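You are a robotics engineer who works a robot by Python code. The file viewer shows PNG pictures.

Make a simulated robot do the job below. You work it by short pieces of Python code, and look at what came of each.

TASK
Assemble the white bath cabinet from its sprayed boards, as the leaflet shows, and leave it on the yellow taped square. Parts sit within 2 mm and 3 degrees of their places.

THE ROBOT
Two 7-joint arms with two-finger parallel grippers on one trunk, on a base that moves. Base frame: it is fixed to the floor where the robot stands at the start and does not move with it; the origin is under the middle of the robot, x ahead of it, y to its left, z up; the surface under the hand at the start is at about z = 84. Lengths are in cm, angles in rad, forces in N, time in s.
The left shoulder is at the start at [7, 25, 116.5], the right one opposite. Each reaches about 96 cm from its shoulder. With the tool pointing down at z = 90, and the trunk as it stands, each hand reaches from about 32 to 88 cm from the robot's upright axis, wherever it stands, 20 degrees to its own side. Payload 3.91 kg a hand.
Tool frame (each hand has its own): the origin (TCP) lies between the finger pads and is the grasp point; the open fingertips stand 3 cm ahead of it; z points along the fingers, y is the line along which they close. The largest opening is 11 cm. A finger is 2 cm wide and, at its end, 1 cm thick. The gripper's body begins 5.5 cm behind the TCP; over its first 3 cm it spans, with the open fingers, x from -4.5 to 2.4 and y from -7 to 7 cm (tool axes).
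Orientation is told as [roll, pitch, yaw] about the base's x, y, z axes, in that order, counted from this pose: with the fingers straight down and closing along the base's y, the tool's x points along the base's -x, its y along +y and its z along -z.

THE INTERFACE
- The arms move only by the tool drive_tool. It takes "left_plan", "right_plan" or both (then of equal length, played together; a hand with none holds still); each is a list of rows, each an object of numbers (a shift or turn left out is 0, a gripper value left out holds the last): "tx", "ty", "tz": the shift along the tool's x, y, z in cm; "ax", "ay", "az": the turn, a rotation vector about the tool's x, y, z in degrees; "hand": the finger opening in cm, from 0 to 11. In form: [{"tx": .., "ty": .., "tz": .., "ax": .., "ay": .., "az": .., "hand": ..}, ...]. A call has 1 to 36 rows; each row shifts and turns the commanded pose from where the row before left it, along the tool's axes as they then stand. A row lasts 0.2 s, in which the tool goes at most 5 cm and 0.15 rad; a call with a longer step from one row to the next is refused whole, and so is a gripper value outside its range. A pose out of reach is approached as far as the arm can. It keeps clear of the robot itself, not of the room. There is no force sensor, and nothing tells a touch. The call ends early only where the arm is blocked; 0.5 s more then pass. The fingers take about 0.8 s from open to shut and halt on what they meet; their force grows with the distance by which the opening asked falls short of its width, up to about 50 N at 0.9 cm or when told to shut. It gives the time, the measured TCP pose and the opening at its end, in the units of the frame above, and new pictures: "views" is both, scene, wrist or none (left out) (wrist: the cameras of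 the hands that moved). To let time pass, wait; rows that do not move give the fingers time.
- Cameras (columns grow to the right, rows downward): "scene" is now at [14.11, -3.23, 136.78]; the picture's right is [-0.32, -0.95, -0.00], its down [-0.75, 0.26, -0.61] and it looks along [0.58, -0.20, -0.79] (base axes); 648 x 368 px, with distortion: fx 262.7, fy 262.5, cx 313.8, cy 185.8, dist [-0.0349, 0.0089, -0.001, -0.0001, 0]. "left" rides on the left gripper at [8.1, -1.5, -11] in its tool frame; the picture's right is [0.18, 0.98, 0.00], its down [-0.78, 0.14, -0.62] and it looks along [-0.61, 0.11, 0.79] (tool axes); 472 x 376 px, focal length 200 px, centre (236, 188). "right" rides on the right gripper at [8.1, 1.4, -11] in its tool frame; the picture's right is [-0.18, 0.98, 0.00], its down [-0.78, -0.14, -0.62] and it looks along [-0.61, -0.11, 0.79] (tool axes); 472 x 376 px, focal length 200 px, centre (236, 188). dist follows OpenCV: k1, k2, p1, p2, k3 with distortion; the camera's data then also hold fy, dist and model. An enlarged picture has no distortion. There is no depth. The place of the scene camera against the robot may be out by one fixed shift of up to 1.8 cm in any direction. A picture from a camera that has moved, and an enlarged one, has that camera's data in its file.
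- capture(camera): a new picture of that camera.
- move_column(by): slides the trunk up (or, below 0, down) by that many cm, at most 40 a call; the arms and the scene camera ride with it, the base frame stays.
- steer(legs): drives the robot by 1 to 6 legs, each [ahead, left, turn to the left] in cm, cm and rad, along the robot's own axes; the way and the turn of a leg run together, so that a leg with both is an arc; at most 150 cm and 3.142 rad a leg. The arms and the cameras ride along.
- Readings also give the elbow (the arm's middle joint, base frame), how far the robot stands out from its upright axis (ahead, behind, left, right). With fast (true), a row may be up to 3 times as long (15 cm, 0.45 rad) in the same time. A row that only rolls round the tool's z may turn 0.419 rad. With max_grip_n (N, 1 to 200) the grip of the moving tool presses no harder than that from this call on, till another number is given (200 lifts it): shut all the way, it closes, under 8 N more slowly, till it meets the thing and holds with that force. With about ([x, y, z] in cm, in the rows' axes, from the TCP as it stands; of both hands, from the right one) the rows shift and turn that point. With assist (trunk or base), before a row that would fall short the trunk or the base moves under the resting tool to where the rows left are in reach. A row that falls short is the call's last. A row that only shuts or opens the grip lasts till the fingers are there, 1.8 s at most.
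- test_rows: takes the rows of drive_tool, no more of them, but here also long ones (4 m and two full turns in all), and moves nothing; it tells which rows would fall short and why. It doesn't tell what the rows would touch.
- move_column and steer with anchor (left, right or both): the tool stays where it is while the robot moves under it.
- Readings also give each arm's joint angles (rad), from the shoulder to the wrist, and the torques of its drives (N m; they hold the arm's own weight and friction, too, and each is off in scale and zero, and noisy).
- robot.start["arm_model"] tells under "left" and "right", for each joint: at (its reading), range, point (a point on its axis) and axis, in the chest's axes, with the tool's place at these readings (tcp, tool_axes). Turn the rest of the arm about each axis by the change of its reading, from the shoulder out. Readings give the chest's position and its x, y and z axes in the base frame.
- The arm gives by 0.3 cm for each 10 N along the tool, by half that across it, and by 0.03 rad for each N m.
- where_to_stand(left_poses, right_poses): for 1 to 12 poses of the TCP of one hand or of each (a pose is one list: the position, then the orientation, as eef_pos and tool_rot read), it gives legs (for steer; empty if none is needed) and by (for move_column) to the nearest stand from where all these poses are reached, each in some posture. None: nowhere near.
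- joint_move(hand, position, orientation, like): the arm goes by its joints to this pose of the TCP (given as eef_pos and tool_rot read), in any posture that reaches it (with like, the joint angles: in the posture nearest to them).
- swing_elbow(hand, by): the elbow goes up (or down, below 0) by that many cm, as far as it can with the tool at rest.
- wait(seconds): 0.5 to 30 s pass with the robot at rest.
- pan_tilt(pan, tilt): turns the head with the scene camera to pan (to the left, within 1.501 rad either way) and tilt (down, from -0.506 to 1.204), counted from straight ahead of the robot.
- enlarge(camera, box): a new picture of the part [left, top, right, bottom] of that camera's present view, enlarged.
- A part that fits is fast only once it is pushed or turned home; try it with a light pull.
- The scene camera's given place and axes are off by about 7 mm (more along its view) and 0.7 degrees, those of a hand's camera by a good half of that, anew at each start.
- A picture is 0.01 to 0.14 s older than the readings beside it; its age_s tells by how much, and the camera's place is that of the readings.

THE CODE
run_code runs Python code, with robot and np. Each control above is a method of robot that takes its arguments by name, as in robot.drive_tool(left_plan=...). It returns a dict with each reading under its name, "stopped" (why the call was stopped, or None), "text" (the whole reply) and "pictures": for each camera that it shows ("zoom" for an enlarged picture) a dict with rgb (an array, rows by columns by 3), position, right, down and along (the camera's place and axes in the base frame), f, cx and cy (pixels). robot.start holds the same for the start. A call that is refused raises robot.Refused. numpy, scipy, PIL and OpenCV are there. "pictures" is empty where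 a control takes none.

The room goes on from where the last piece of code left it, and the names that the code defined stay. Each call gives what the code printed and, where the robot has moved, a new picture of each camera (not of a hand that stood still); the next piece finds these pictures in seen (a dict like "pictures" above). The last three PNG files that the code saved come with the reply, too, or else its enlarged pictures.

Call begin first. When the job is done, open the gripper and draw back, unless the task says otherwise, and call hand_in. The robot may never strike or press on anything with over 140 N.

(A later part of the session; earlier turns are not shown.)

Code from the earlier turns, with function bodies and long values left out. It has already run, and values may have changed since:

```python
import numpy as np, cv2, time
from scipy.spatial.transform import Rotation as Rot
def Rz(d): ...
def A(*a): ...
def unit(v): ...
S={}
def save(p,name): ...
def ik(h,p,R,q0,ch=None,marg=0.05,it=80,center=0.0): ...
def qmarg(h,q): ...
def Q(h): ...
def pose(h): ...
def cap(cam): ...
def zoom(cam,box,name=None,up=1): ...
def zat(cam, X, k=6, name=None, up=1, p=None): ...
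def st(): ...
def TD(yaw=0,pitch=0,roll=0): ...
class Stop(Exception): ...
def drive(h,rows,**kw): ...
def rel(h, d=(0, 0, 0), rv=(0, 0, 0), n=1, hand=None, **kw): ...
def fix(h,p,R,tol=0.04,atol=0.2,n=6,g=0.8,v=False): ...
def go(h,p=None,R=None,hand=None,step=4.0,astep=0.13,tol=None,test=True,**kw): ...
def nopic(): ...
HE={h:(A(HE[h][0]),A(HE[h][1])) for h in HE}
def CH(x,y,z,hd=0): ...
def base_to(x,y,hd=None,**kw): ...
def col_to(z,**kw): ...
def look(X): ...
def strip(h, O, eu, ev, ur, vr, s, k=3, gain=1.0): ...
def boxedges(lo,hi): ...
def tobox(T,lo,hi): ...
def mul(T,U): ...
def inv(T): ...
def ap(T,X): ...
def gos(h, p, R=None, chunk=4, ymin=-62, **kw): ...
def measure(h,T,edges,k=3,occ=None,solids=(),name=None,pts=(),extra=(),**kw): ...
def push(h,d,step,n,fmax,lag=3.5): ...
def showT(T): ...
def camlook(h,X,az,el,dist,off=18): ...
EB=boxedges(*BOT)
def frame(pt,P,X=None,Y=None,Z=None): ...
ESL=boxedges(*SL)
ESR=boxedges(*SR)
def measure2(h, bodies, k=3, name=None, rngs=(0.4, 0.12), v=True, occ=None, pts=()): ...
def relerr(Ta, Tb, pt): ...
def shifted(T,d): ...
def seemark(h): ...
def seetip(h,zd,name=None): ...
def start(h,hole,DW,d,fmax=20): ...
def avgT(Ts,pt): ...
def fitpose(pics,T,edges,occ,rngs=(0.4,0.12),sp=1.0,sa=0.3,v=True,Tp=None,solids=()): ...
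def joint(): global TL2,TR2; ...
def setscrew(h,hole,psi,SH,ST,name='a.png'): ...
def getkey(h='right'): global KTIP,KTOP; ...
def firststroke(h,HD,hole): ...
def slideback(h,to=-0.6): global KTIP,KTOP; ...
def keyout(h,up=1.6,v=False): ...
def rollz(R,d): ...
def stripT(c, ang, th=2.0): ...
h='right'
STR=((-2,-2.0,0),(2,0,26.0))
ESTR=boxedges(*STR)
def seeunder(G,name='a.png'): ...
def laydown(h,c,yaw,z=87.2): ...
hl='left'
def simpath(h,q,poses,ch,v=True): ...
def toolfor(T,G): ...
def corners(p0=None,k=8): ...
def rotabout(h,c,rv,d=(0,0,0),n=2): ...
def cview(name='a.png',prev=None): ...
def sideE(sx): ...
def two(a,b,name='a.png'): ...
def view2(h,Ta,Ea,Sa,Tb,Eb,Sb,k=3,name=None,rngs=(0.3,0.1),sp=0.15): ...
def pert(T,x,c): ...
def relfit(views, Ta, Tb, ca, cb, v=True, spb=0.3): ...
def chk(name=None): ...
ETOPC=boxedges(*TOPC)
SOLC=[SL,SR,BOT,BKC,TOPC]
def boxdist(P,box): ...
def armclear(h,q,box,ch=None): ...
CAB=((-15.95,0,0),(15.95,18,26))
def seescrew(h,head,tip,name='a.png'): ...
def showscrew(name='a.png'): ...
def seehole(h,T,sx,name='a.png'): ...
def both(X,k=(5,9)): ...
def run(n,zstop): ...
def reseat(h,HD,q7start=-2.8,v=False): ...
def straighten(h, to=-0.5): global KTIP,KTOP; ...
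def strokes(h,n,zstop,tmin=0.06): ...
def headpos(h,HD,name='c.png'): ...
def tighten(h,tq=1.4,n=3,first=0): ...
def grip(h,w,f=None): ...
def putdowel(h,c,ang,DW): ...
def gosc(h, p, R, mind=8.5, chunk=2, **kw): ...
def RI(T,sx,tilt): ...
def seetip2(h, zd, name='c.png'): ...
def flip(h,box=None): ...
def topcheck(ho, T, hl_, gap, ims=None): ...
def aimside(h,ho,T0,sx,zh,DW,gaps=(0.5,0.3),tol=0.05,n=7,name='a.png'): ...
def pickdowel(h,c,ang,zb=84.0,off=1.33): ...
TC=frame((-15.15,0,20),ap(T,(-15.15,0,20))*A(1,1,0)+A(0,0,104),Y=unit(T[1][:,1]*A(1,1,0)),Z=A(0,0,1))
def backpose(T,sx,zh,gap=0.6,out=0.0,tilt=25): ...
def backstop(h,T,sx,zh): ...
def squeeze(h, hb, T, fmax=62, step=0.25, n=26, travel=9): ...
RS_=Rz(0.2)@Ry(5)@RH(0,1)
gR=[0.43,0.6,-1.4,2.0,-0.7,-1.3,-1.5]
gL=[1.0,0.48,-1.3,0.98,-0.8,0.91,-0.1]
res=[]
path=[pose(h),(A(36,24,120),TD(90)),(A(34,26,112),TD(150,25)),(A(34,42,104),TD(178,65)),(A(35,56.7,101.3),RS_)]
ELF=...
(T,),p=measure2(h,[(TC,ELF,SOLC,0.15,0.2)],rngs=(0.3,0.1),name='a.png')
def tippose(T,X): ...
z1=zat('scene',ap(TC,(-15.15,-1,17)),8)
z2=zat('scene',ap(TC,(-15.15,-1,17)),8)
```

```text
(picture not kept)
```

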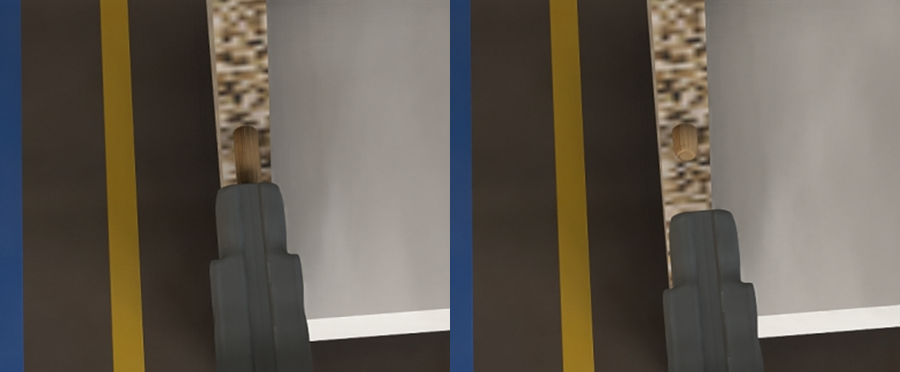

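```python
nopic()
TC=shifted(TC,(-0.2,0.05,0))
go(h,*tippose(TC,(-15.15,-1.6,16.96)),step=1); log=squeeze(h,hl,TC,fmax=68,travel=1.2,step=0.3); print(ap(inv(TC),ap(pose(h),(0,0,3))))
rel(h,(-5,0,0),n=3); rel(hl,(1.5,0,0),n=2)
go(hl,*backpose(TC,-1,7.6,1.6),step=2); go(h,*tippose(TC,(-15.15,-6,7.6)),step=2); st()
backstop(hl,TC,-1,7.6)
go(h,*tippose(TC,(-15.15,-3.6,7.6)),step=1.5); fix(h,*tippose(TC,(-15.15,-2.8,7.6)),tol=0.1,atol=0.5)
z1=zat('scene',ap(TC,(-15.15,-1,8)),8); z2=zoom(h,[190,95,290,175]); two(z1['rgb'][:,100:550],z2['rgb'])
```

```text
squeeze 0.39/0.00/1/-3 0.63/0.00/2/-1 0.63/0.01/11/-3 0.59/0.03/18/-9 0.71/0.05/24/-17 0.56/0.05/35/-24 0.69/0.05/40/-30 0.77/0.03/49/-38 0.70/0.06/56/-45 0.83/0.16/65/-51 0.66/0.04/76/-59
[-15.35854925  -0.98100804  16.92342061]
left [65.71 58.44 92.44] rpy [  65.2    0.2 -179.9] open 0.01 q [ 1.05  0.54 -1.58  0.93 -0.37  0.81 -0.28] elb [ 38.  94. 118.]
right [36.01 56.66 91.57] rpy [   2.3   85.2 -177.5] open 0.0 q [ 0.8   0.17 -2.06  1.7  -0.79 -1.66 -1.22] elb [ 20.  23. 107.]
base [ -7.7  59.4 -12.3] chestz 136.05 t 3660.6
push 0.19/1 0.21/4
backstop at Y 18.28
at 3667 s; pictures: scene, right, left, n.png, a.png
```

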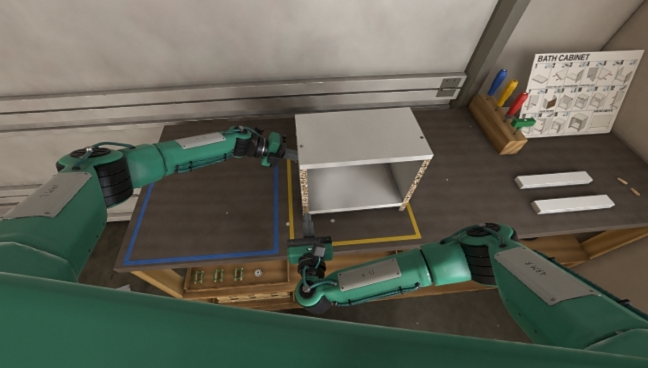

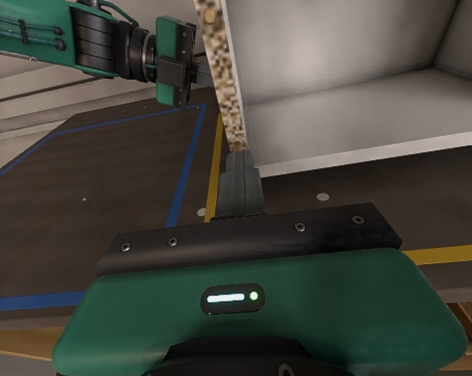

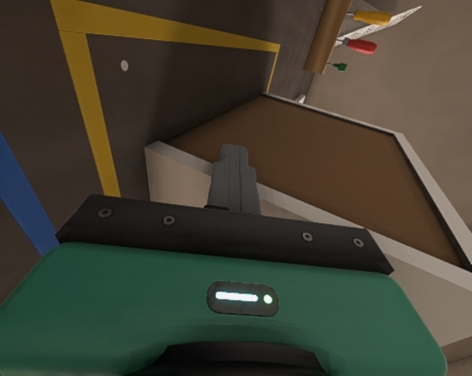

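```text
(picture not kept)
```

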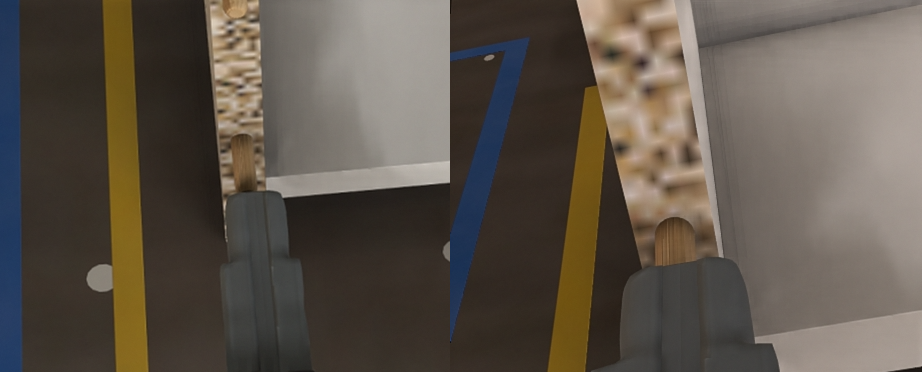

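```python
nopic()
rel(h,(0,0.15,0))
log=squeeze(h,hl,TC,fmax=67,travel=2.3); print(ap(inv(TC),ap(pose(h),(0,0,3))))
rel(h,(-5,0,0),n=3); rel(hl,(1.5,0,0),n=2); gos(hl,*backpose(TC,-1,9,2.5,10))
P,R=camlook(hl,ap(TC,(-15.15,-0.5,12.3)),-90,15,24,off=18); print(P,Q(hl).round(2))
R=RI(TC,-1,20); gos(hl,A(42,72,102),R,hand=11)
(T,),p=measure2(hl,[(TC,[e for e in ESL if e[4] in('-X-Y','-X-Z','-X+Y')]+[e for e in ETOPC if e[4] in('-X+Z','-X-Y')],SOLC,0.2,0.3)],rngs=(0.4,0.1)); showT(T)
im=strip(hl,ap(T,(-15.15,0,0)),T[1][:,2],-T[1][:,1],(5,20),(-1,2),60,k=5,gain=1.6)
for yy in(0,0.9): cv2.line(im,(0,int((yy+1)*60)),(30,int((yy+1)*60)),(0,255,255),1); cv2.line(im,(430,int((yy+1)*60)),(460,int((yy+1)*60)),(0,255,255),1)
save(im,'a.png')
```

```text
squeeze 0.19/0.00/1/0 0.45/-0.00/2/-0 0.53/-0.08/6/1 0.56/-0.08/13/-3 0.65/-0.06/14/-7 0.82/-0.02/18/-9 0.96/-0.02/24/-12 1.13/-0.04/27/-16 1.09/0.00/29/-19 1.21/0.01/36/-23 1.36/0.01/39/-27 1.37/-0.14/41/-30 1.62/-0.16/44/-33 1.57/-0.13/49/-34 1.75/-0.13/52/-36 2.07/-0.12/55/-36 2.07/-0.01/61/-41 2.07/0.12/68/-45
[-15.31243611  -0.79155197   7.66105038]
[ 45.61001848  66.38713631 102.9374281 ] [ 1.12  0.73 -1.58  1.04 -0.37  0.9  -0.24]
fit shift [ 0.19  0.18 -0.06] turn [ 0.05 -0.14  0.87] -X-Z:20/0.002 -X-Y:96/0.001 -X+Z:35/0.001 -X-Y:6/0.001
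o [45.47 41.89 83.92] X [ 0.018 -1.    -0.001] Y [1.    0.018 0.002] Z [-0.002 -0.001  1.   ]
at 3685 s; pictures: scene, right, left, n.png, a.png
```

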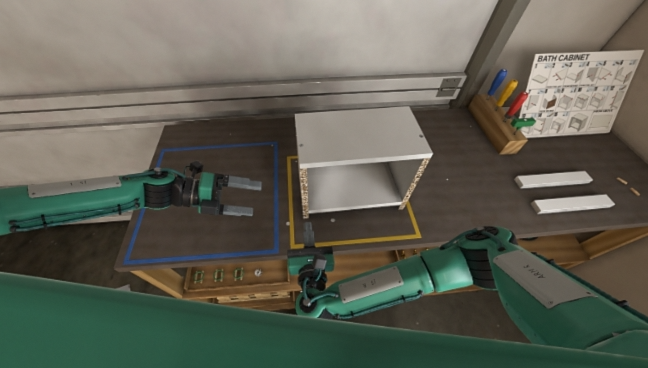

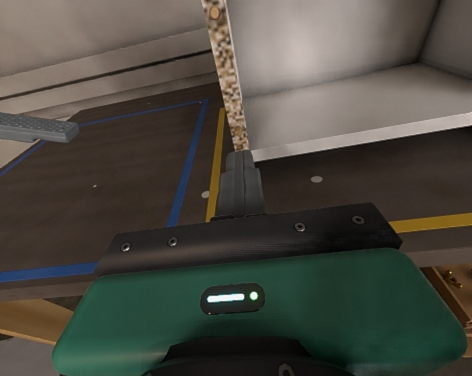

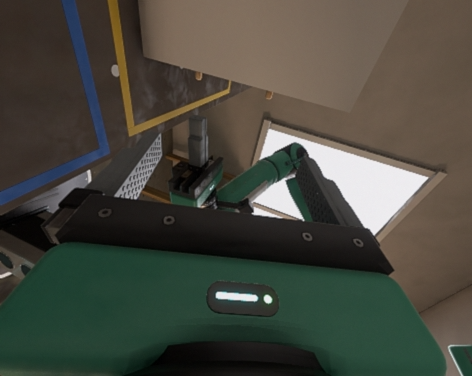

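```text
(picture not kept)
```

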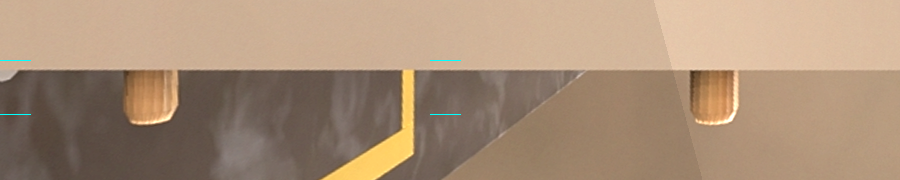

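```python
nopic()
TC=frame((-15.15,0,12),ap(T,(-15.15,0,12))*A(1,1,0)+A(0,0,96),Y=Rz(0.8)@A(1,0,0),Z=A(0,0,1)); showT(TC)
gos(hl,A(40,78,122),TD(175)); gos(hl,A(42,80,132),TD(90),hand=0)
for P_,R_ in[(A(34,42,104),TD(178,65)),(A(34,26,112),TD(150,25)),(A(38,20,122),TD(80))]: gos(h,P_,R_,hand=6)
base_to(-1,10,-10); look(A(52,-15,84)); st()
def seestrip(h,c,ang,name=None):
    R=TD(ang); gos(h,A(c[0],c[1],103)+R[:,0]*2,R,hand=6); T0=stripT(c,ang)
    T,p,ob=measure(h,T0,[e for e in ESTR if '-Y' in e[4]],solids=[STR],sp=0.4,sa=1.5,rngs=(0.8,0.3,0.12),name=name); c=ap(T,(0,-2,13)); a=np.degrees(np.arctan2(T[1][1,2],T[1][0,2])); print('strip',c.round(2),round(a,2)); return c[:2],a
def pickstrip(h,c,ang):
    R=TD(ang); go(h,A(c[0],c[1],91),R,hand=5.6); go(h,A(c[0],c[1],87.6),R,step=1.5); fix(h,A(c[0],c[1],87.2),R,tol=0.08,atol=0.4)
    drive(h,[dict(hand=4.4),dict()]); w=grip(h,0); G=mul(inv(cap(h)['tool']),stripT(c,ang)); rel(h,(0,0,1.2),n=4); rel(h,(0,0,4),n=4); print('grip',w,S[h+'_opening'])
    if not 3.7<S[h+'_opening']<4.05: raise Stop('no strip')
    return G
c,a=seestrip(h,(52.1,-30),90,'a.png'); Gs=pickstrip(h,c,a)
```

```text
o [45.38 41.88 84.  ] X [ 0.014 -1.     0.   ] Y [1.    0.014 0.   ] Z [0. 0. 1.]
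left [ 47.77  32.46 132.01] rpy [ 0.  -0.2 92. ] open 0.04 q [ 2.04  1.15 -1.68  2.15 -1.23  1.74 -0.34] elb [ 32.  66. 144.]
right [ 46.01 -27.42 122.19] rpy [-0.1  0.  82. ] open 5.96 q [ 1.36  0.98 -1.17  1.98  1.55 -1.82 -0.62] elb [ 19. -52. 132.]
base [-1.4  9.9 -9.8] chestz 136.2 t 3708.7
fit shift [-0.01  0.24 -0.05] turn [-1.06 -0.27 -0.18] -Y-Z:13/0.001 -Y+Z:16/0.001 -X-Y:104/0.009 +X-Y:104/0.008
strip [ 52.09 -29.76  85.95] 89.82
grip 3.93 3.93
at 3722 s; pictures: scene, right, left, n.png, a.png
```

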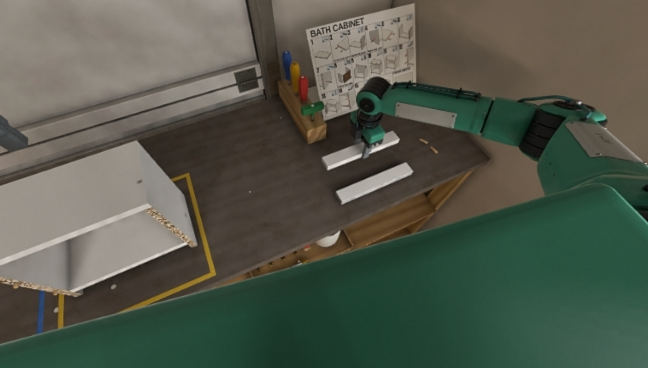

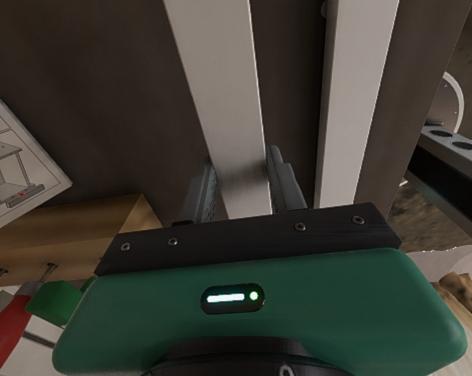

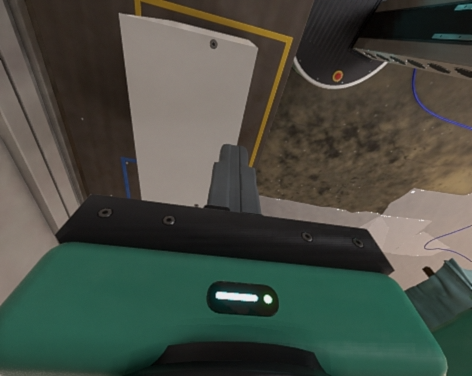

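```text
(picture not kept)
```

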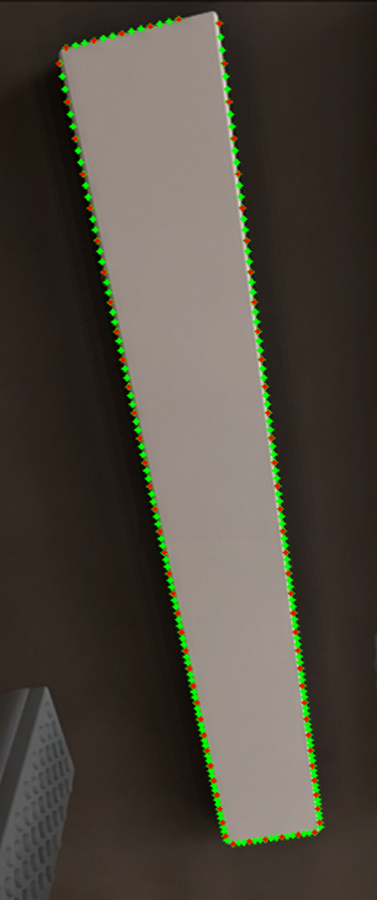

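```python
nopic()
gos(h,A(48,-10,97),TD(90),step=3); gos(h,A(48,-6,97),TD(0),astep=0.11); gos(h,A(48,-4,97),TD(-90),astep=0.11); print(Q(h).round(2))
laydown(h,(55,-2),-90)
gos(h,A(48,-14,103),TD(0)); c,a=seestrip(h,(42.1,-30.1),90,'a.png'); Gs=pickstrip(h,c,a); showT(Gs)
```

```text
[ 0.66  0.32 -0.98  1.78  0.74 -1.86  2.47]
push 0.16/0 0.31/-0 0.32/5 0.32/10
z [54.97 -1.84 87.34]
fit shift [-0.04  0.3  -0.05] turn [-0.9  -0.24  0.02] -Y-Z:14/0.001 -Y+Z:16/0.001 -X-Y:104/0.008 +X-Y:104/0.010
strip [ 42.06 -29.8   85.96] 90.02
grip 3.95 3.95
o [13.19 -0.19  3.35] X [-0.001 -1.     0.   ] Y [-0.005  0.     1.   ] Z [-1.     0.001 -0.005]
at 3764 s; pictures: scene, right, n.png, a.png
```

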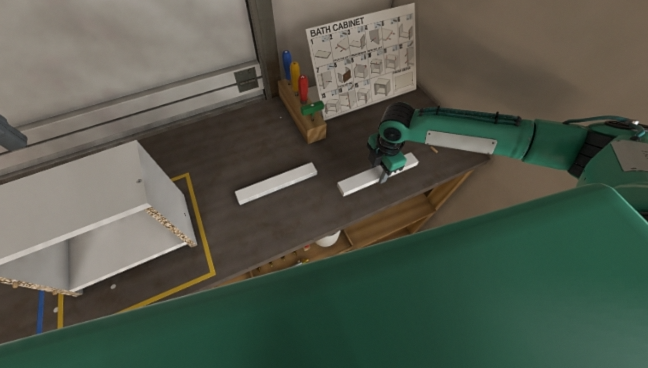

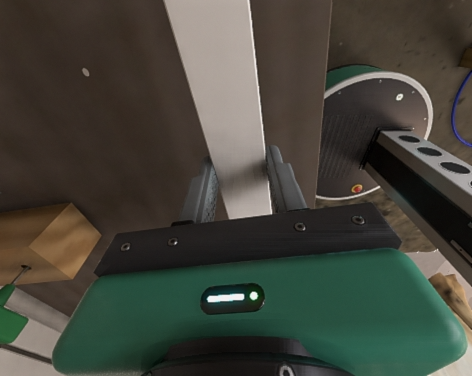

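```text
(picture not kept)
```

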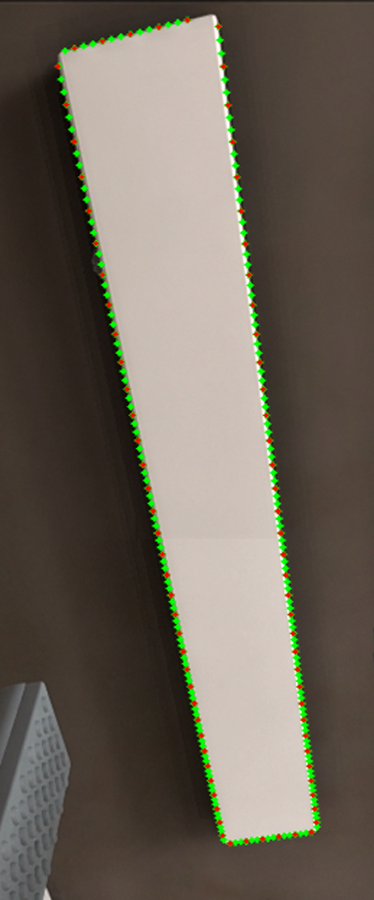

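```python
nopic()
US=frame((0,0,0),(0,0,26),Y=A(0,1,0),Z=A(0,0,-1)); GS=mul(Gs,US); GS=(GS[0]*A(1,0,1)+A(0,0.05,0),GS[1]); showT(GS)
SPTS=np.array([(x,y,z) for x in(-2,2) for y in(-2,0) for z in np.linspace(0,26,14)])
def loadclear(path,G):
    m=99; zm=999
    for a,b in zip(path[:-1],path[1:]):
        rv=Rot.from_matrix(b[1]@a[1].T).as_rotvec()
        for t in np.linspace(0,1,15):
            P=ap(mul((A(a[0])+(A(b[0])-A(a[0]))*t,Rot.from_rotvec(rv*t).as_matrix()@a[1]),G),SPTS); m=min(m,boxdist(P,tobox(TC,(-15.95,-1.1,0),(15.95,18,26))).min()); zm=min(zm,P[:,2].min())
    print('load clear %.1f lowest %.1f'%(m,zm)); return m,zm
gos(h,A(44,-28,123),TD(90),step=3); base_to(-8,59,-12); look(A(48,54,98)); st()
Pw=toolfor(shifted(TC,(-15.15,-5,1.0)),GS)
path=[pose(h),(A(34,20,120),TD(100)),(A(33,24,113),TD(150,25)),(A(33,42,105),TD(178,65)),(Pw[0]+A(-1,0,2),Pw[1]),Pw]; simpath(h,Q(h),path,None); m,zm=loadclear(path,GS)
if m>2.5 and zm>84.6:
    for P_,R_ in path[1:]: gos(h,P_,R_,step=3,astep=0.1)
st()
```

```text
o [-12.81   0.05   3.21] X [ 0.001  1.    -0.   ] Y [-0.005  0.     1.   ] Z [ 1.    -0.001  0.005]
left [ 41.52  79.74 132.1 ] rpy [ 0.1 -0.2 90. ] open 0.04 q [ 2.04  1.15 -1.68  2.16 -1.24  1.73 -0.34] elb [ 27. 114. 145.]
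right [ 35.59  19.39 122.73] rpy [ 0.  -0.2 88.2] open 3.95 q [ 1.31  1.03 -1.1   2.04  1.56 -1.84 -0.76] elb [  8.  -4. 132.]
base [ -7.8  58.6 -11.9] chestz 136.9 t 3772.7
[ 34.  20. 120.] [ 1.57  1.09 -1.52  2.09  1.6  -1.62 -0.96] marg 0.32 err 0.00
[ 33.  24. 113.] [ 1.46  1.05 -1.67  2.36  0.95 -1.51 -1.47] marg 0.16 err 0.00
[ 33.  42. 105.] [ 0.59  0.67 -1.48  2.34 -0.46 -1.47 -1.75] marg 0.06 err 0.00
[35.9 56.9 99.8] [ 0.2   0.25 -1.31  1.85 -1.28 -1.11 -1.66] marg 0.25 err 0.00
[36.9 56.9 97.8] [ 0.17  0.23 -1.26  1.78 -1.32 -1.05 -1.61] marg 0.63 err 0.00
load clear 3.9 lowest 85.0
left [ 41.6   80.06 132.  ] rpy [ 0.1 -0.1 90. ] open 0.04 q [ 2.05  1.15 -1.68  2.15 -1.23  1.74 -0.34] elb [ 27. 113. 144.]
right [36.79 57.01 97.94] rpy [-148.3   89.4   32.4] open 3.95 q [ 0.8   0.2  -1.96  1.8  -0.88 -1.66 -1.33] elb [ 20.  21. 108.]
base [ -7.8  58.6 -11.9] chestz 136.06 t 3783.7
at 3784 s; pictures: scene, right, left, n.png
```

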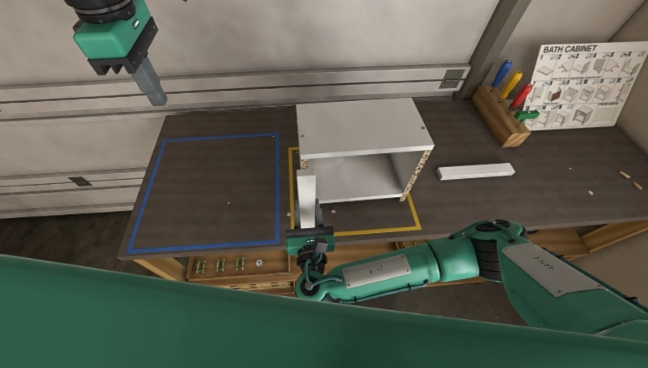

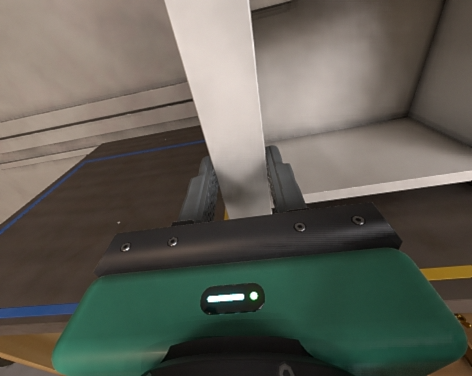

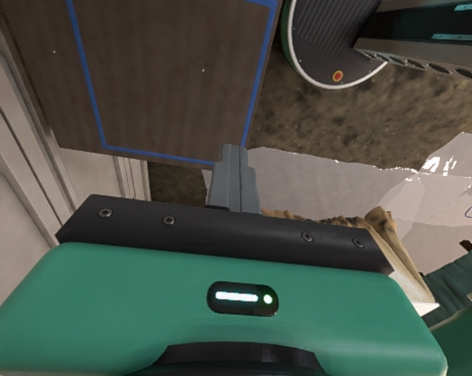

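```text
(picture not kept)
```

```python
nopic()
HS=[(A(0,0,7.58),0.4,'h'),(A(0,0,16.96),0.4,'h')]
def cabE(sx):
    o='+X' if sx>0 else '-X'; return [e for e in(ESR if sx>0 else ESL) if e[4] in(o+'-Y',o+'-Z',o+'+Y')]+[e for e in ETOPC if e[4] in(o+'+Z','-Y+Z','+Y+Z',o+'-Y')]
gos(hl,A(42,80,124),TD(175),hand=11); gos(hl,A(50,74,104),RI(TC,-1,15))
Ts=mul(cap(h)['tool'],GS); views=[]
for i,(Y,out,tilt) in enumerate(((5,15,10),(18,11,10))):
    R=RI(TC,-1,tilt); gos(hl,ap(TC,(-15.15-out,Y,15)),R)
    v=view2(hl,TC,cabE(-1),SOLC,Ts,ESTR+HS,[STR],name='ab'[i]+'.png',sp=0.2); views.append(v); print(relerr(shifted(v[2],(-15.15,0,0)),v[3],(0,0,12.3)))
T1,T2=relfit(views,TC,Ts,(-15.15,0,12),(0,0,12)); print(relerr(shifted(T1,(-15.15,0,0)),T2,(0,0,12.3)))
```

```text
(array([-0.21 , -5.066,  1.003]), array([-1.69, -3.03,  0.17]))
no edges
(array([-0.225, -5.059,  1.14 ]), array([ 0.38,  0.73, -0.54]))
sd [0.114 0.082 0.029 0.583 0.838 0.283] bad: 0b-X-Y:0.048 0b-X+Y:0.042 0bh:0.032 0bh:0.041
(array([-0.195, -5.078,  0.999]), array([-1.87, -3.25,  0.19]))
at 3794 s; pictures: scene, left, n.png, a.png, b.png
```

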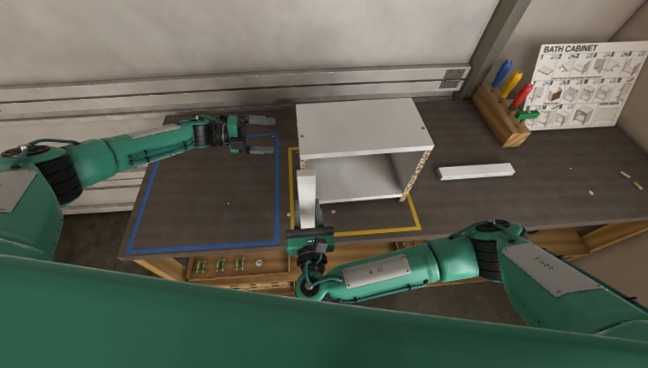

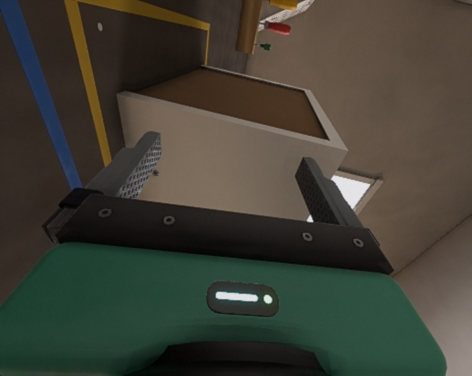

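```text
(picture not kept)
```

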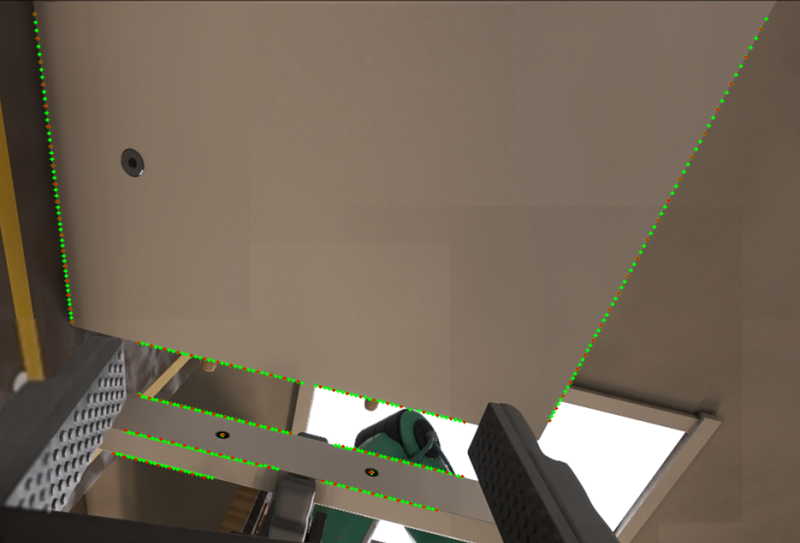

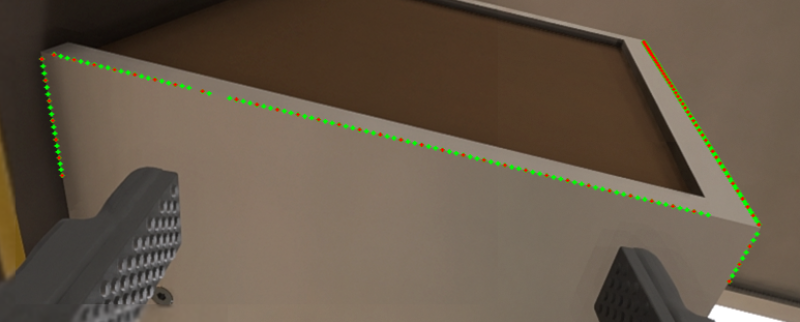

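```python
nopic()
code='''
def lookpose(h,X,d,dist,xref,off=17):
    d=unit(d); x=unit(A(xref)-d*(A(xref)@d)); c,s=np.cos(np.radians(off)),np.sin(np.radians(off)); z=d*c+x*s; x=x*c-d*s
    R=np.column_stack([x,np.cross(z,x),z]); return A(X)-d*dist-R@HE[h][0],R
'''
exec(code); open('/workdir/runs/start0/lib.py','a').write(code)
Xs_=ap(TC,(-15.15,-3,13)); views=[]
for i,(d,dist) in enumerate((((-0.62,-0.77,-0.2),29),((0.1,-1,-0.2),26))):
    P,R=lookpose(hl,Xs_,d,dist,(1,0,0)); print(P.round(1),boxdist(P+R[:,2]*3,tobox(TC,*CAB))); gos(hl,P,R)
    v=view2(hl,TC,cabE(-1),SOLC,Ts,ESTR+HS,[STR],name='ab'[i]+'.png',sp=0.3,rngs=(0.6,0.25,0.1)); views.append(v); print(relerr(shifted(v[2],(-15.15,0,0)),v[3],(0,0,12.3)))
T1,T2=relfit(views,TC,Ts,(-15.15,0,12),(0,0,12)); print(relerr(shifted(T1,(-15.15,0,0)),T2,(0,0,12.3)))
```

```text
[ 48.7  71.4 101.9] [10.80818873]
(array([-0.108, -5.163,  1.053]), array([ 0.02, -0.14,  0.54]))
[ 36.7  69.  100.6] [11.16798728]
(array([ 0.009, -4.838,  1.134]), array([ 1.06,  1.36, -1.12]))
sd [0.029 0.024 0.013 0.108 0.144 0.273] bad: 0a-X-Y:0.070 0b+Y-Z:0.037 0b+Y+Z:0.051 0b-X-Y:0.076 0b-X+Y:0.065 0bh:0.036 0bh:0.022 1a-X-Z:0.038 1a-X-Y:0.058 1a-X+Z:0.017 1a-X-Y:0.033 1b-X-Z:0.015 1b-X+Z:0.017 1b-X-Y:0.091
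(array([-0.268, -4.941,  0.987]), array([-0.28, -1.1 , -0.62]))
at 3798 s; pictures: scene, left, n.png, a.png, b.png
```

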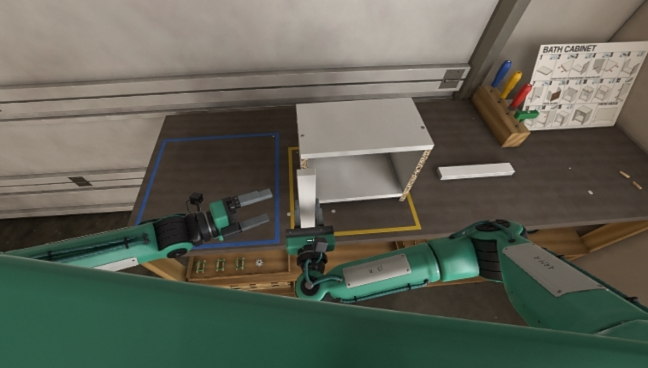

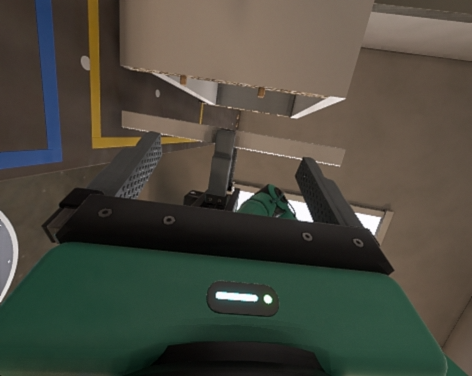

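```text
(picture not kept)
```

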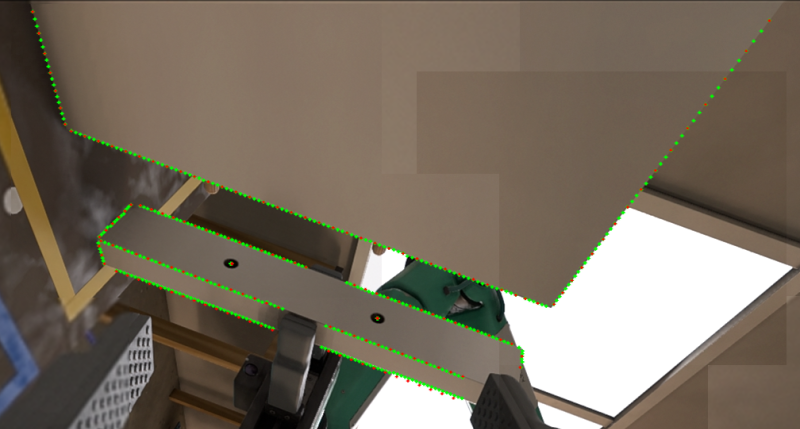

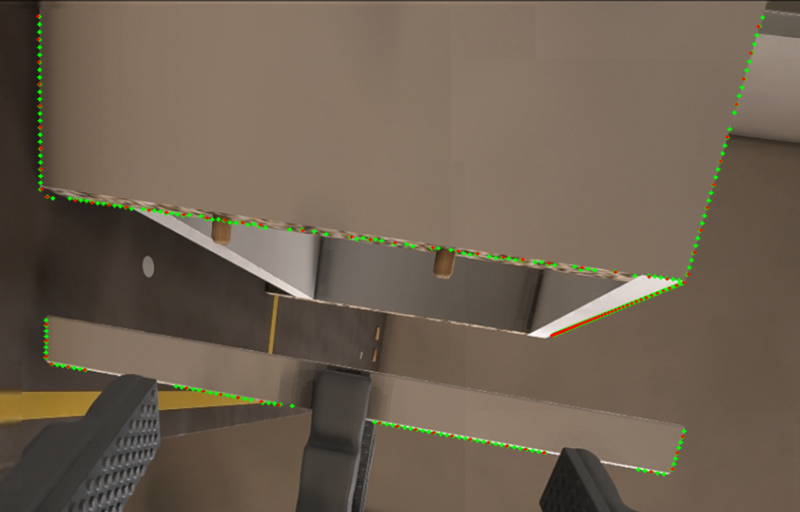

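```python
nopic()
Ta,Tb=views[0][2],views[0][3]; GS=mul(inv(cap(h)['tool']),mul(TC,mul(inv(Ta),Tb))); GS=avgT([GS,mul(inv(cap(h)['tool']),Ts)],(0,0,12)); showT(GS)
go(h,*toolfor(shifted(TC,(-15.15,-1.7,0.2)),GS),step=1,tol=0.07)
def stripviews(ho,hs,sx,which=(0,1,2),names='abc'):
    Ts=mul(cap(hs)['tool'],GS); X=ap(TC,(sx*15.15,-1.5,13)); views=[]; M=TC[1]
    for i in which:
        if i==0: P,R=lookpose(ho,X,M@A(-sx,-0.12,-0.2),26,M[:,1])
        if i==1: P,R=lookpose(ho,X,M@A(-sx*0.77,-0.62,-0.2),29,M[:,1])
        if i==2:
            gos(ho,ap(TC,(sx*30,0,36)),TD(180)); P,R=lookpose(ho,ap(TC,(sx*15.15,0,26)),M@A(-sx*0.2,-0.12,-1),25,M[:,1])
        gos(ho,P,R); v=view2(ho,TC,cabE(sx),SOLC,Ts,ESTR+HS,[STR],name=names[i]+'.png' if names else None,sp=0.15,rngs=(0.25,0.1)); views.append(v); print(i,relerr(shifted(v[2],(sx*15.15,0,0)),v[3],(0,0,12.3)))
    T1,T2=relfit(views,TC,Ts,(sx*15.15,0,12),(0,0,12),spb=0.2); print(relerr(shifted(T1,(sx*15.15,0,0)),T2,(0,0,12.3))); return T1,T2,views
T1,T2,views=stripviews(hl,h,-1)
```

```text
o [-12.78   0.14   3.18] X [0.007 1.    0.005] Y [-0.009 -0.005  1.   ] Z [ 1.    -0.007  0.009]
0 (array([ 0.141, -1.848,  0.202]), array([ 0.6 ,  1.62, -0.81]))
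1 (array([ 0.044, -1.831,  0.006]), array([-0.04, -0.24,  1.32]))
2 (array([ 0.045, -1.916, -0.511]), array([0.72, 0.49, 0.02]))
sd [0.006 0.004 0.007 0.029 0.026 0.112] bad: 0a-X-Z:0.016 0b+Y-Z:0.016 0b-X-Y:0.101 0b-X+Y:0.021 1a-X-Z:0.022 1a-X-Y:0.016 1b+Y-Z:0.026 1b-X-Z:0.025 1b-X-Y:0.049 1b-X+Y:0.020 1bh:0.094 1bh:0.021 1bh:0.048 2b-Y+Z:0.079 2b+Y+Z:0.094 2b-X+Z:0.022 2b-X+Y:0.039 2bh:0.051 2bh:0.018
(array([-0.01 , -1.848,  0.089]), array([ 0.55,  0.36, -0.62]))
at 3812 s; pictures: scene, right, left, a.png, b.png, c.png
```

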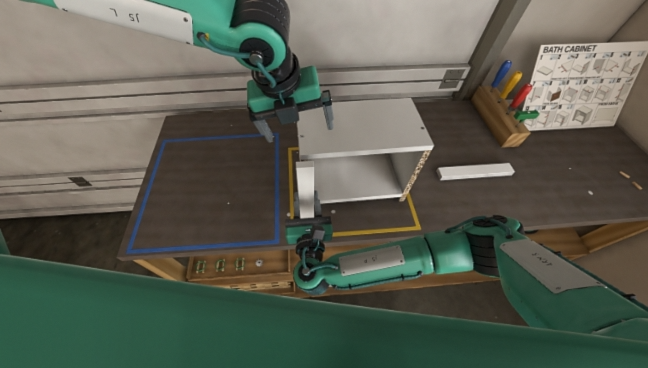

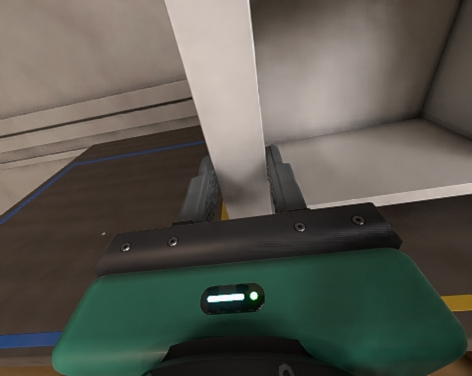

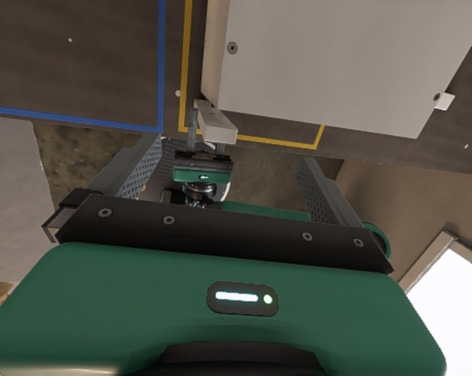

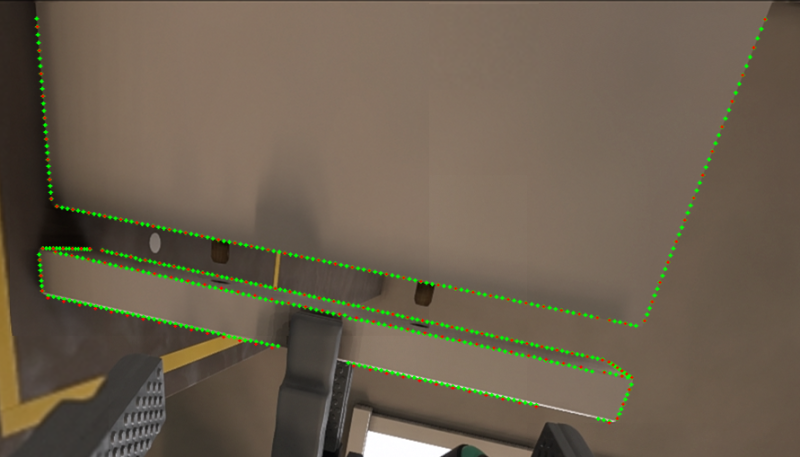

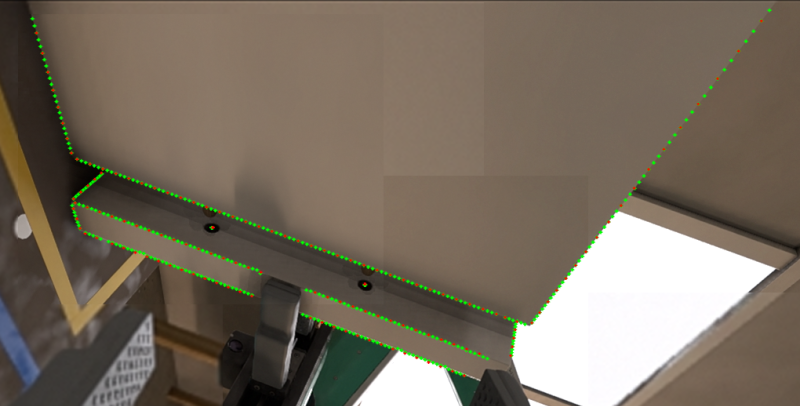

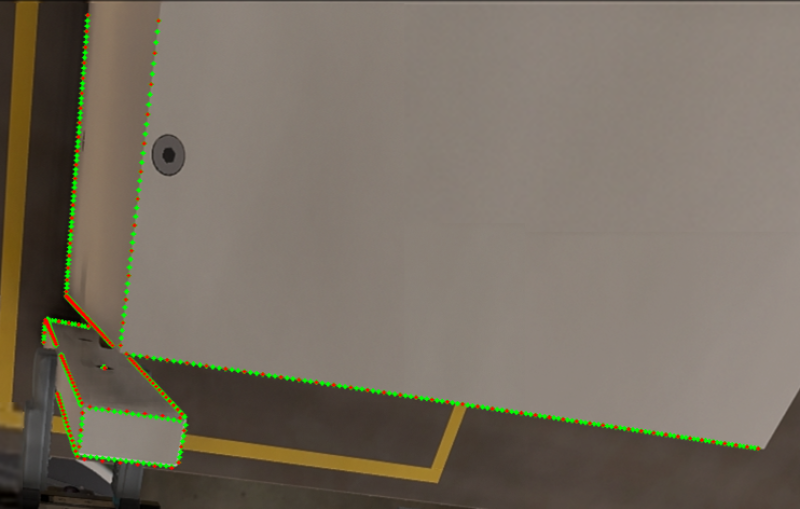

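```python
nopic()
STR=((-2,-1.85,0),(2,0,26.0)); ESTR=boxedges(*STR)
GS=mul(inv(cap(h)['tool']),mul(TC,mul(inv(T1),T2))); Tw=shifted(TC,(-15.15,-1.3,0.02)); Pw=toolfor(Tw,GS); p0,R0s=pose(h); Rm=Rot.from_matrix([Pw[1],Pw[1],R0s]).mean().as_matrix(); Pw=(ap(Tw,(0,0,12.3))-Rm@ap(GS,(0,0,12.3)),Rm)
print(go(h,*Pw,step=0.5,tol=0.05))
gos(hl,ap(TC,(-30,0,36)),TD(180)); T1,T2,views=stripviews(hl,h,-1,which=(0,1),names=None)
zA=zat(hl,ap(TC,(-15.15,-0.7,12.3)),3.5,'a.png',up=1.5)
```

```text
(array([-0.15484765, -0.1151927 ,  0.02205232]), array([ 0.03169052,  0.09869972, -0.08826809]))
0 (array([-0.07 , -1.556, -0.142]), array([-0.29, -1.74, -0.17]))
1 (array([ 0.091, -1.6  , -0.006]), array([ 0.07,  0.08, -0.74]))
sd [0.012 0.005 0.008 0.038 0.077 0.162] bad: 0b+Y+Z:0.022 0b-X-Y:0.019 0bh:0.066 1a-X-Y:0.015
(array([ 0.063, -1.569, -0.026]), array([-0.17, -0.19, -0.27]))
at 3824 s; pictures: scene, left, n.png, a.png
```

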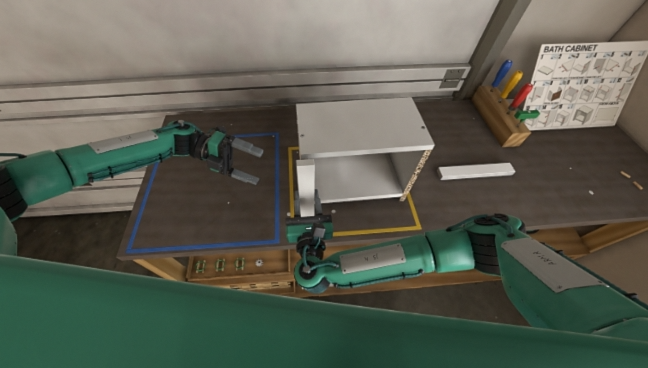

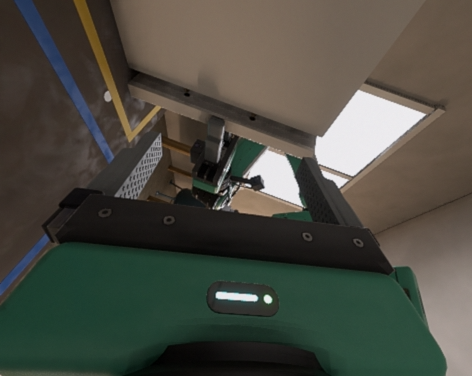

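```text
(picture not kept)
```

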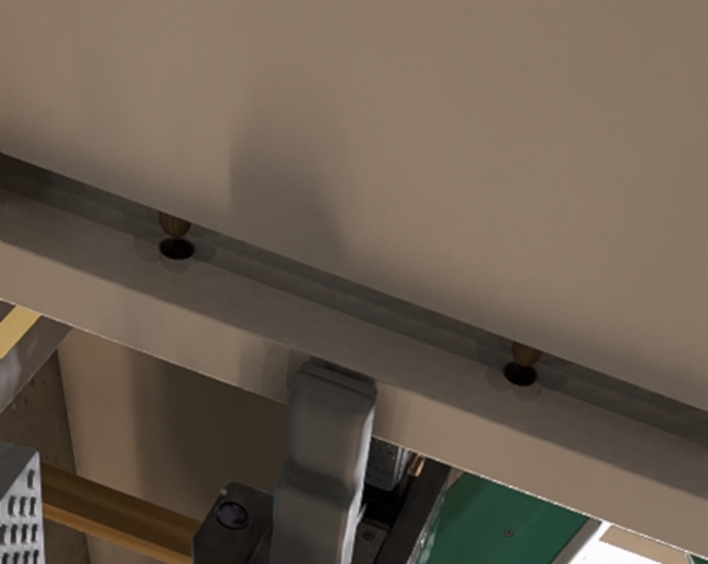

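```python
nopic()
rel(h,TC[1]@A(-0.05,0.3,0.02)); log=push(h,TC[1][:,1],0.15,7,4.5,lag=0.3)
T1,T2,views=stripviews(hl,h,-1,which=(0,),names=None)
zA=zat(hl,ap(TC,(-15.15,-0.5,12.3)),3,'a.png',up=1.5)
```

```text
push 0.09/2 0.11/3 0.46/1 0.48/4 0.50/5
0 (array([ 0.069, -0.752, -0.014]), array([-0.18, -0.27,  0.24]))
sd [0.036 0.007 0.033 0.047 0.427 0.194] bad: 0b+Y-Z:0.015 0b+Y+Z:0.025 0b-X-Y:0.023 0b-X+Y:0.026
(array([ 0.062, -0.751, -0.021]), array([-0.19, -0.36,  0.24]))
at 3829 s; pictures: scene, right, left, n.png, a.png
```

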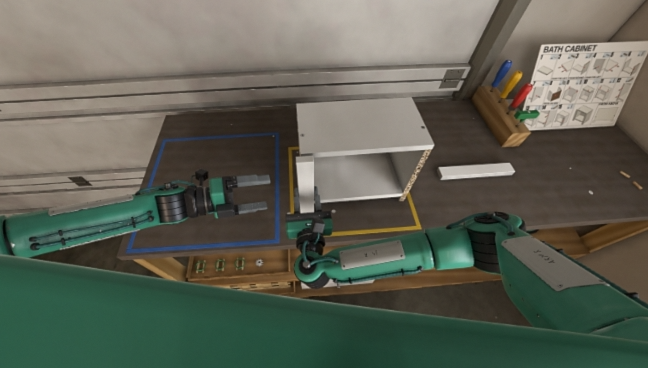

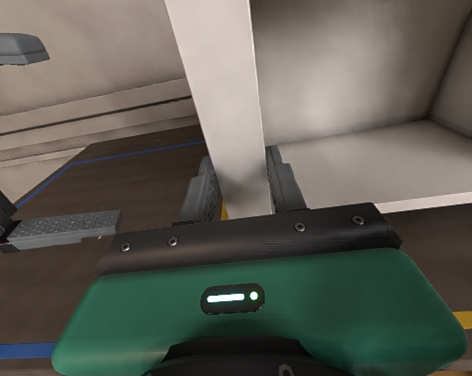

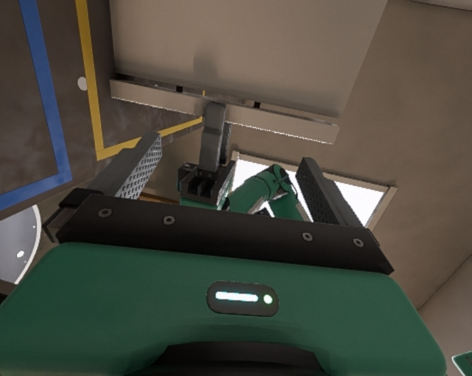

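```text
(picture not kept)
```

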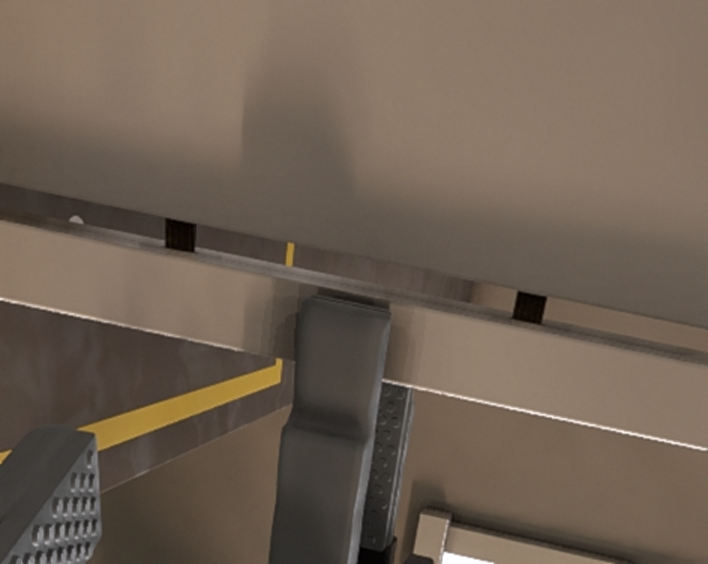

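```python
nopic()
gos(hl,*backpose(TC,-1,12.6,2.5,11),hand=0); gos(hl,*backpose(TC,-1,12.6,1.5,0),step=2); backstop(hl,TC,-1,12.6)
log=squeeze(h,hl,TC,fmax=62,travel=1.3); print(S['right_opening'])
z=zat('scene',ap(TC,(-15.15,-0.5,26)),10,'a.png')
```

```text
push 0.09/-0 0.21/1 0.24/1 0.18/4
backstop at Y 18.21
squeeze 0.15/0.00/7/-2 0.22/-0.01/13/-9 0.16/-0.01/18/-11 0.42/-0.01/22/-15 0.57/-0.02/29/-20 0.59/-0.02/34/-22 0.58/-0.03/37/-26 0.60/-0.03/42/-31 0.72/-0.02/48/-32 0.74/-0.01/52/-39 0.97/-0.02/58/-44 0.97/-0.02/66/-48
3.95
at 3844 s; pictures: scene, right, left, n.png, a.png
```

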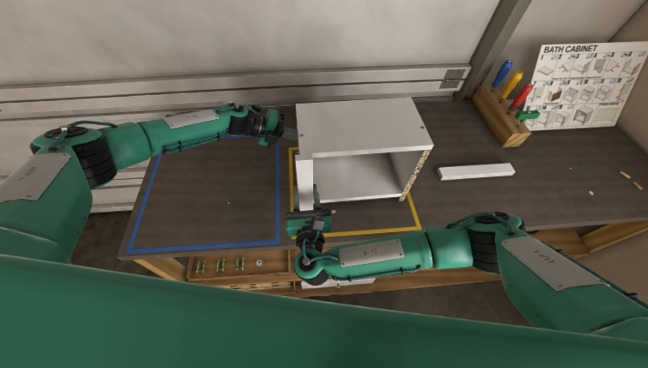

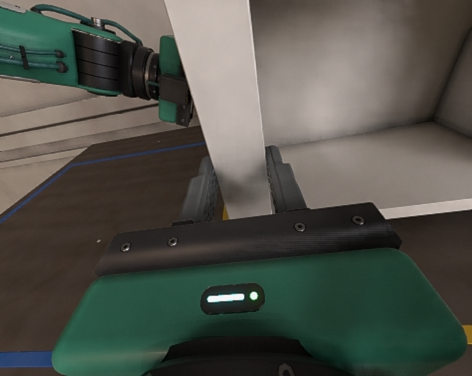

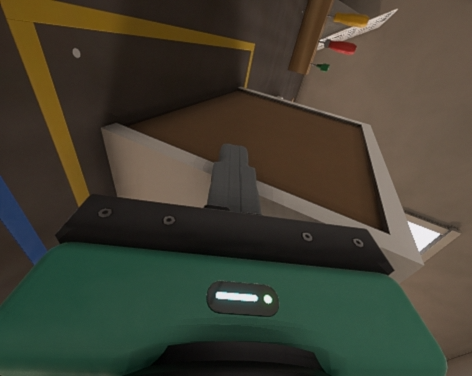

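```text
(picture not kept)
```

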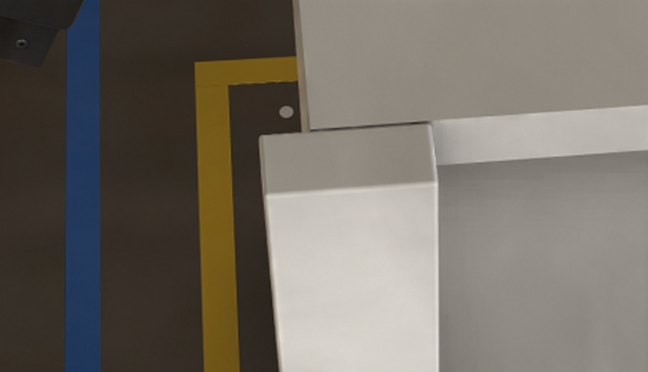

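```python
nopic()
drive(h,[dict(hand=4.3),dict(),dict(hand=6),dict()]); rel(h,(-4.5,0,0),n=3); grip(h,0)
def pressstrip(h,hb,sx,zs=(16.96,7.6),fmax=68):
    for zh in zs:
        rel(hb,TC[1][:,1]*1.2,n=2); go(hb,*backpose(TC,sx,zh,1.4),step=2); backstop(hb,TC,sx,zh)
        go(h,*tippose(TC,(sx*15.15,-4,zh)),step=2); go(h,*tippose(TC,(sx*15.15,-2.3,zh)),step=1)
        squeeze(h,hb,TC,fmax=fmax,travel=1.3,step=0.3); print(ap(inv(TC),ap(pose(h),(0,0,3))).round(2)); rel(h,-TC[1][:,1]*2.5,n=2)
pressstrip(h,hl,-1)
rel(h,(-4,0,2),n=2); rel(hl,(1.5,0,0),n=2); gos(hl,*backpose(TC,-1,11,2.5,11),hand=11)
P,R=lookpose(hl,ap(TC,(-15.15,0,13)),TC[1]@A(1,0,-0.2),26,TC[1][:,1]); gos(hl,P,R)
Ts=shifted(TC,(-15.15,0,0)); v=view2(hl,TC,[e for e in cabE(-1) if e[4]!='-X-Y'],SOLC,Ts,ESTR,[STR],sp=0.2); print(relerr(shifted(v[2],(-15.15,0,0)),v[3],(0,0,12.3)))
im=strip(hl,ap(v[2],(-16.5,0,0)),v[2][1][:,2],-v[2][1][:,1],(-1,27),(-1.5,2.6),36,k=5,gain=1.7); save(im,'a.png')
```

```text
push 0.05/0 0.08/4
backstop at Y 18.19
squeeze 0.18/-0.01/4/-2 0.19/-0.03/11/-3 0.32/-0.03/17/-7 0.36/-0.00/28/-16 0.37/0.13/31/-21 0.40/0.15/45/-30 0.39/-0.00/50/-40 0.40/0.10/60/-43 0.42/0.19/69/-52
[-15.29  -1.75  17.1 ]
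push 0.24/2 0.26/3
backstop at Y 18.17
squeeze 0.17/0.00/1/-0 0.45/0.00/4/0 0.46/-0.01/12/-1 0.54/0.07/14/-7 0.57/0.03/25/-17 0.67/0.05/31/-22 0.68/0.11/42/-29 0.72/0.11/47/-35 0.69/0.11/57/-42 0.64/0.05/64/-49 0.65/0.13/68/-54
[-15.07  -1.78   7.77]
(array([-0.724,  0.102, -0.43 ]), array([-0.26, -4.29, -1.01]))
at 3883 s; pictures: scene, right, left, n.png, a.png
```

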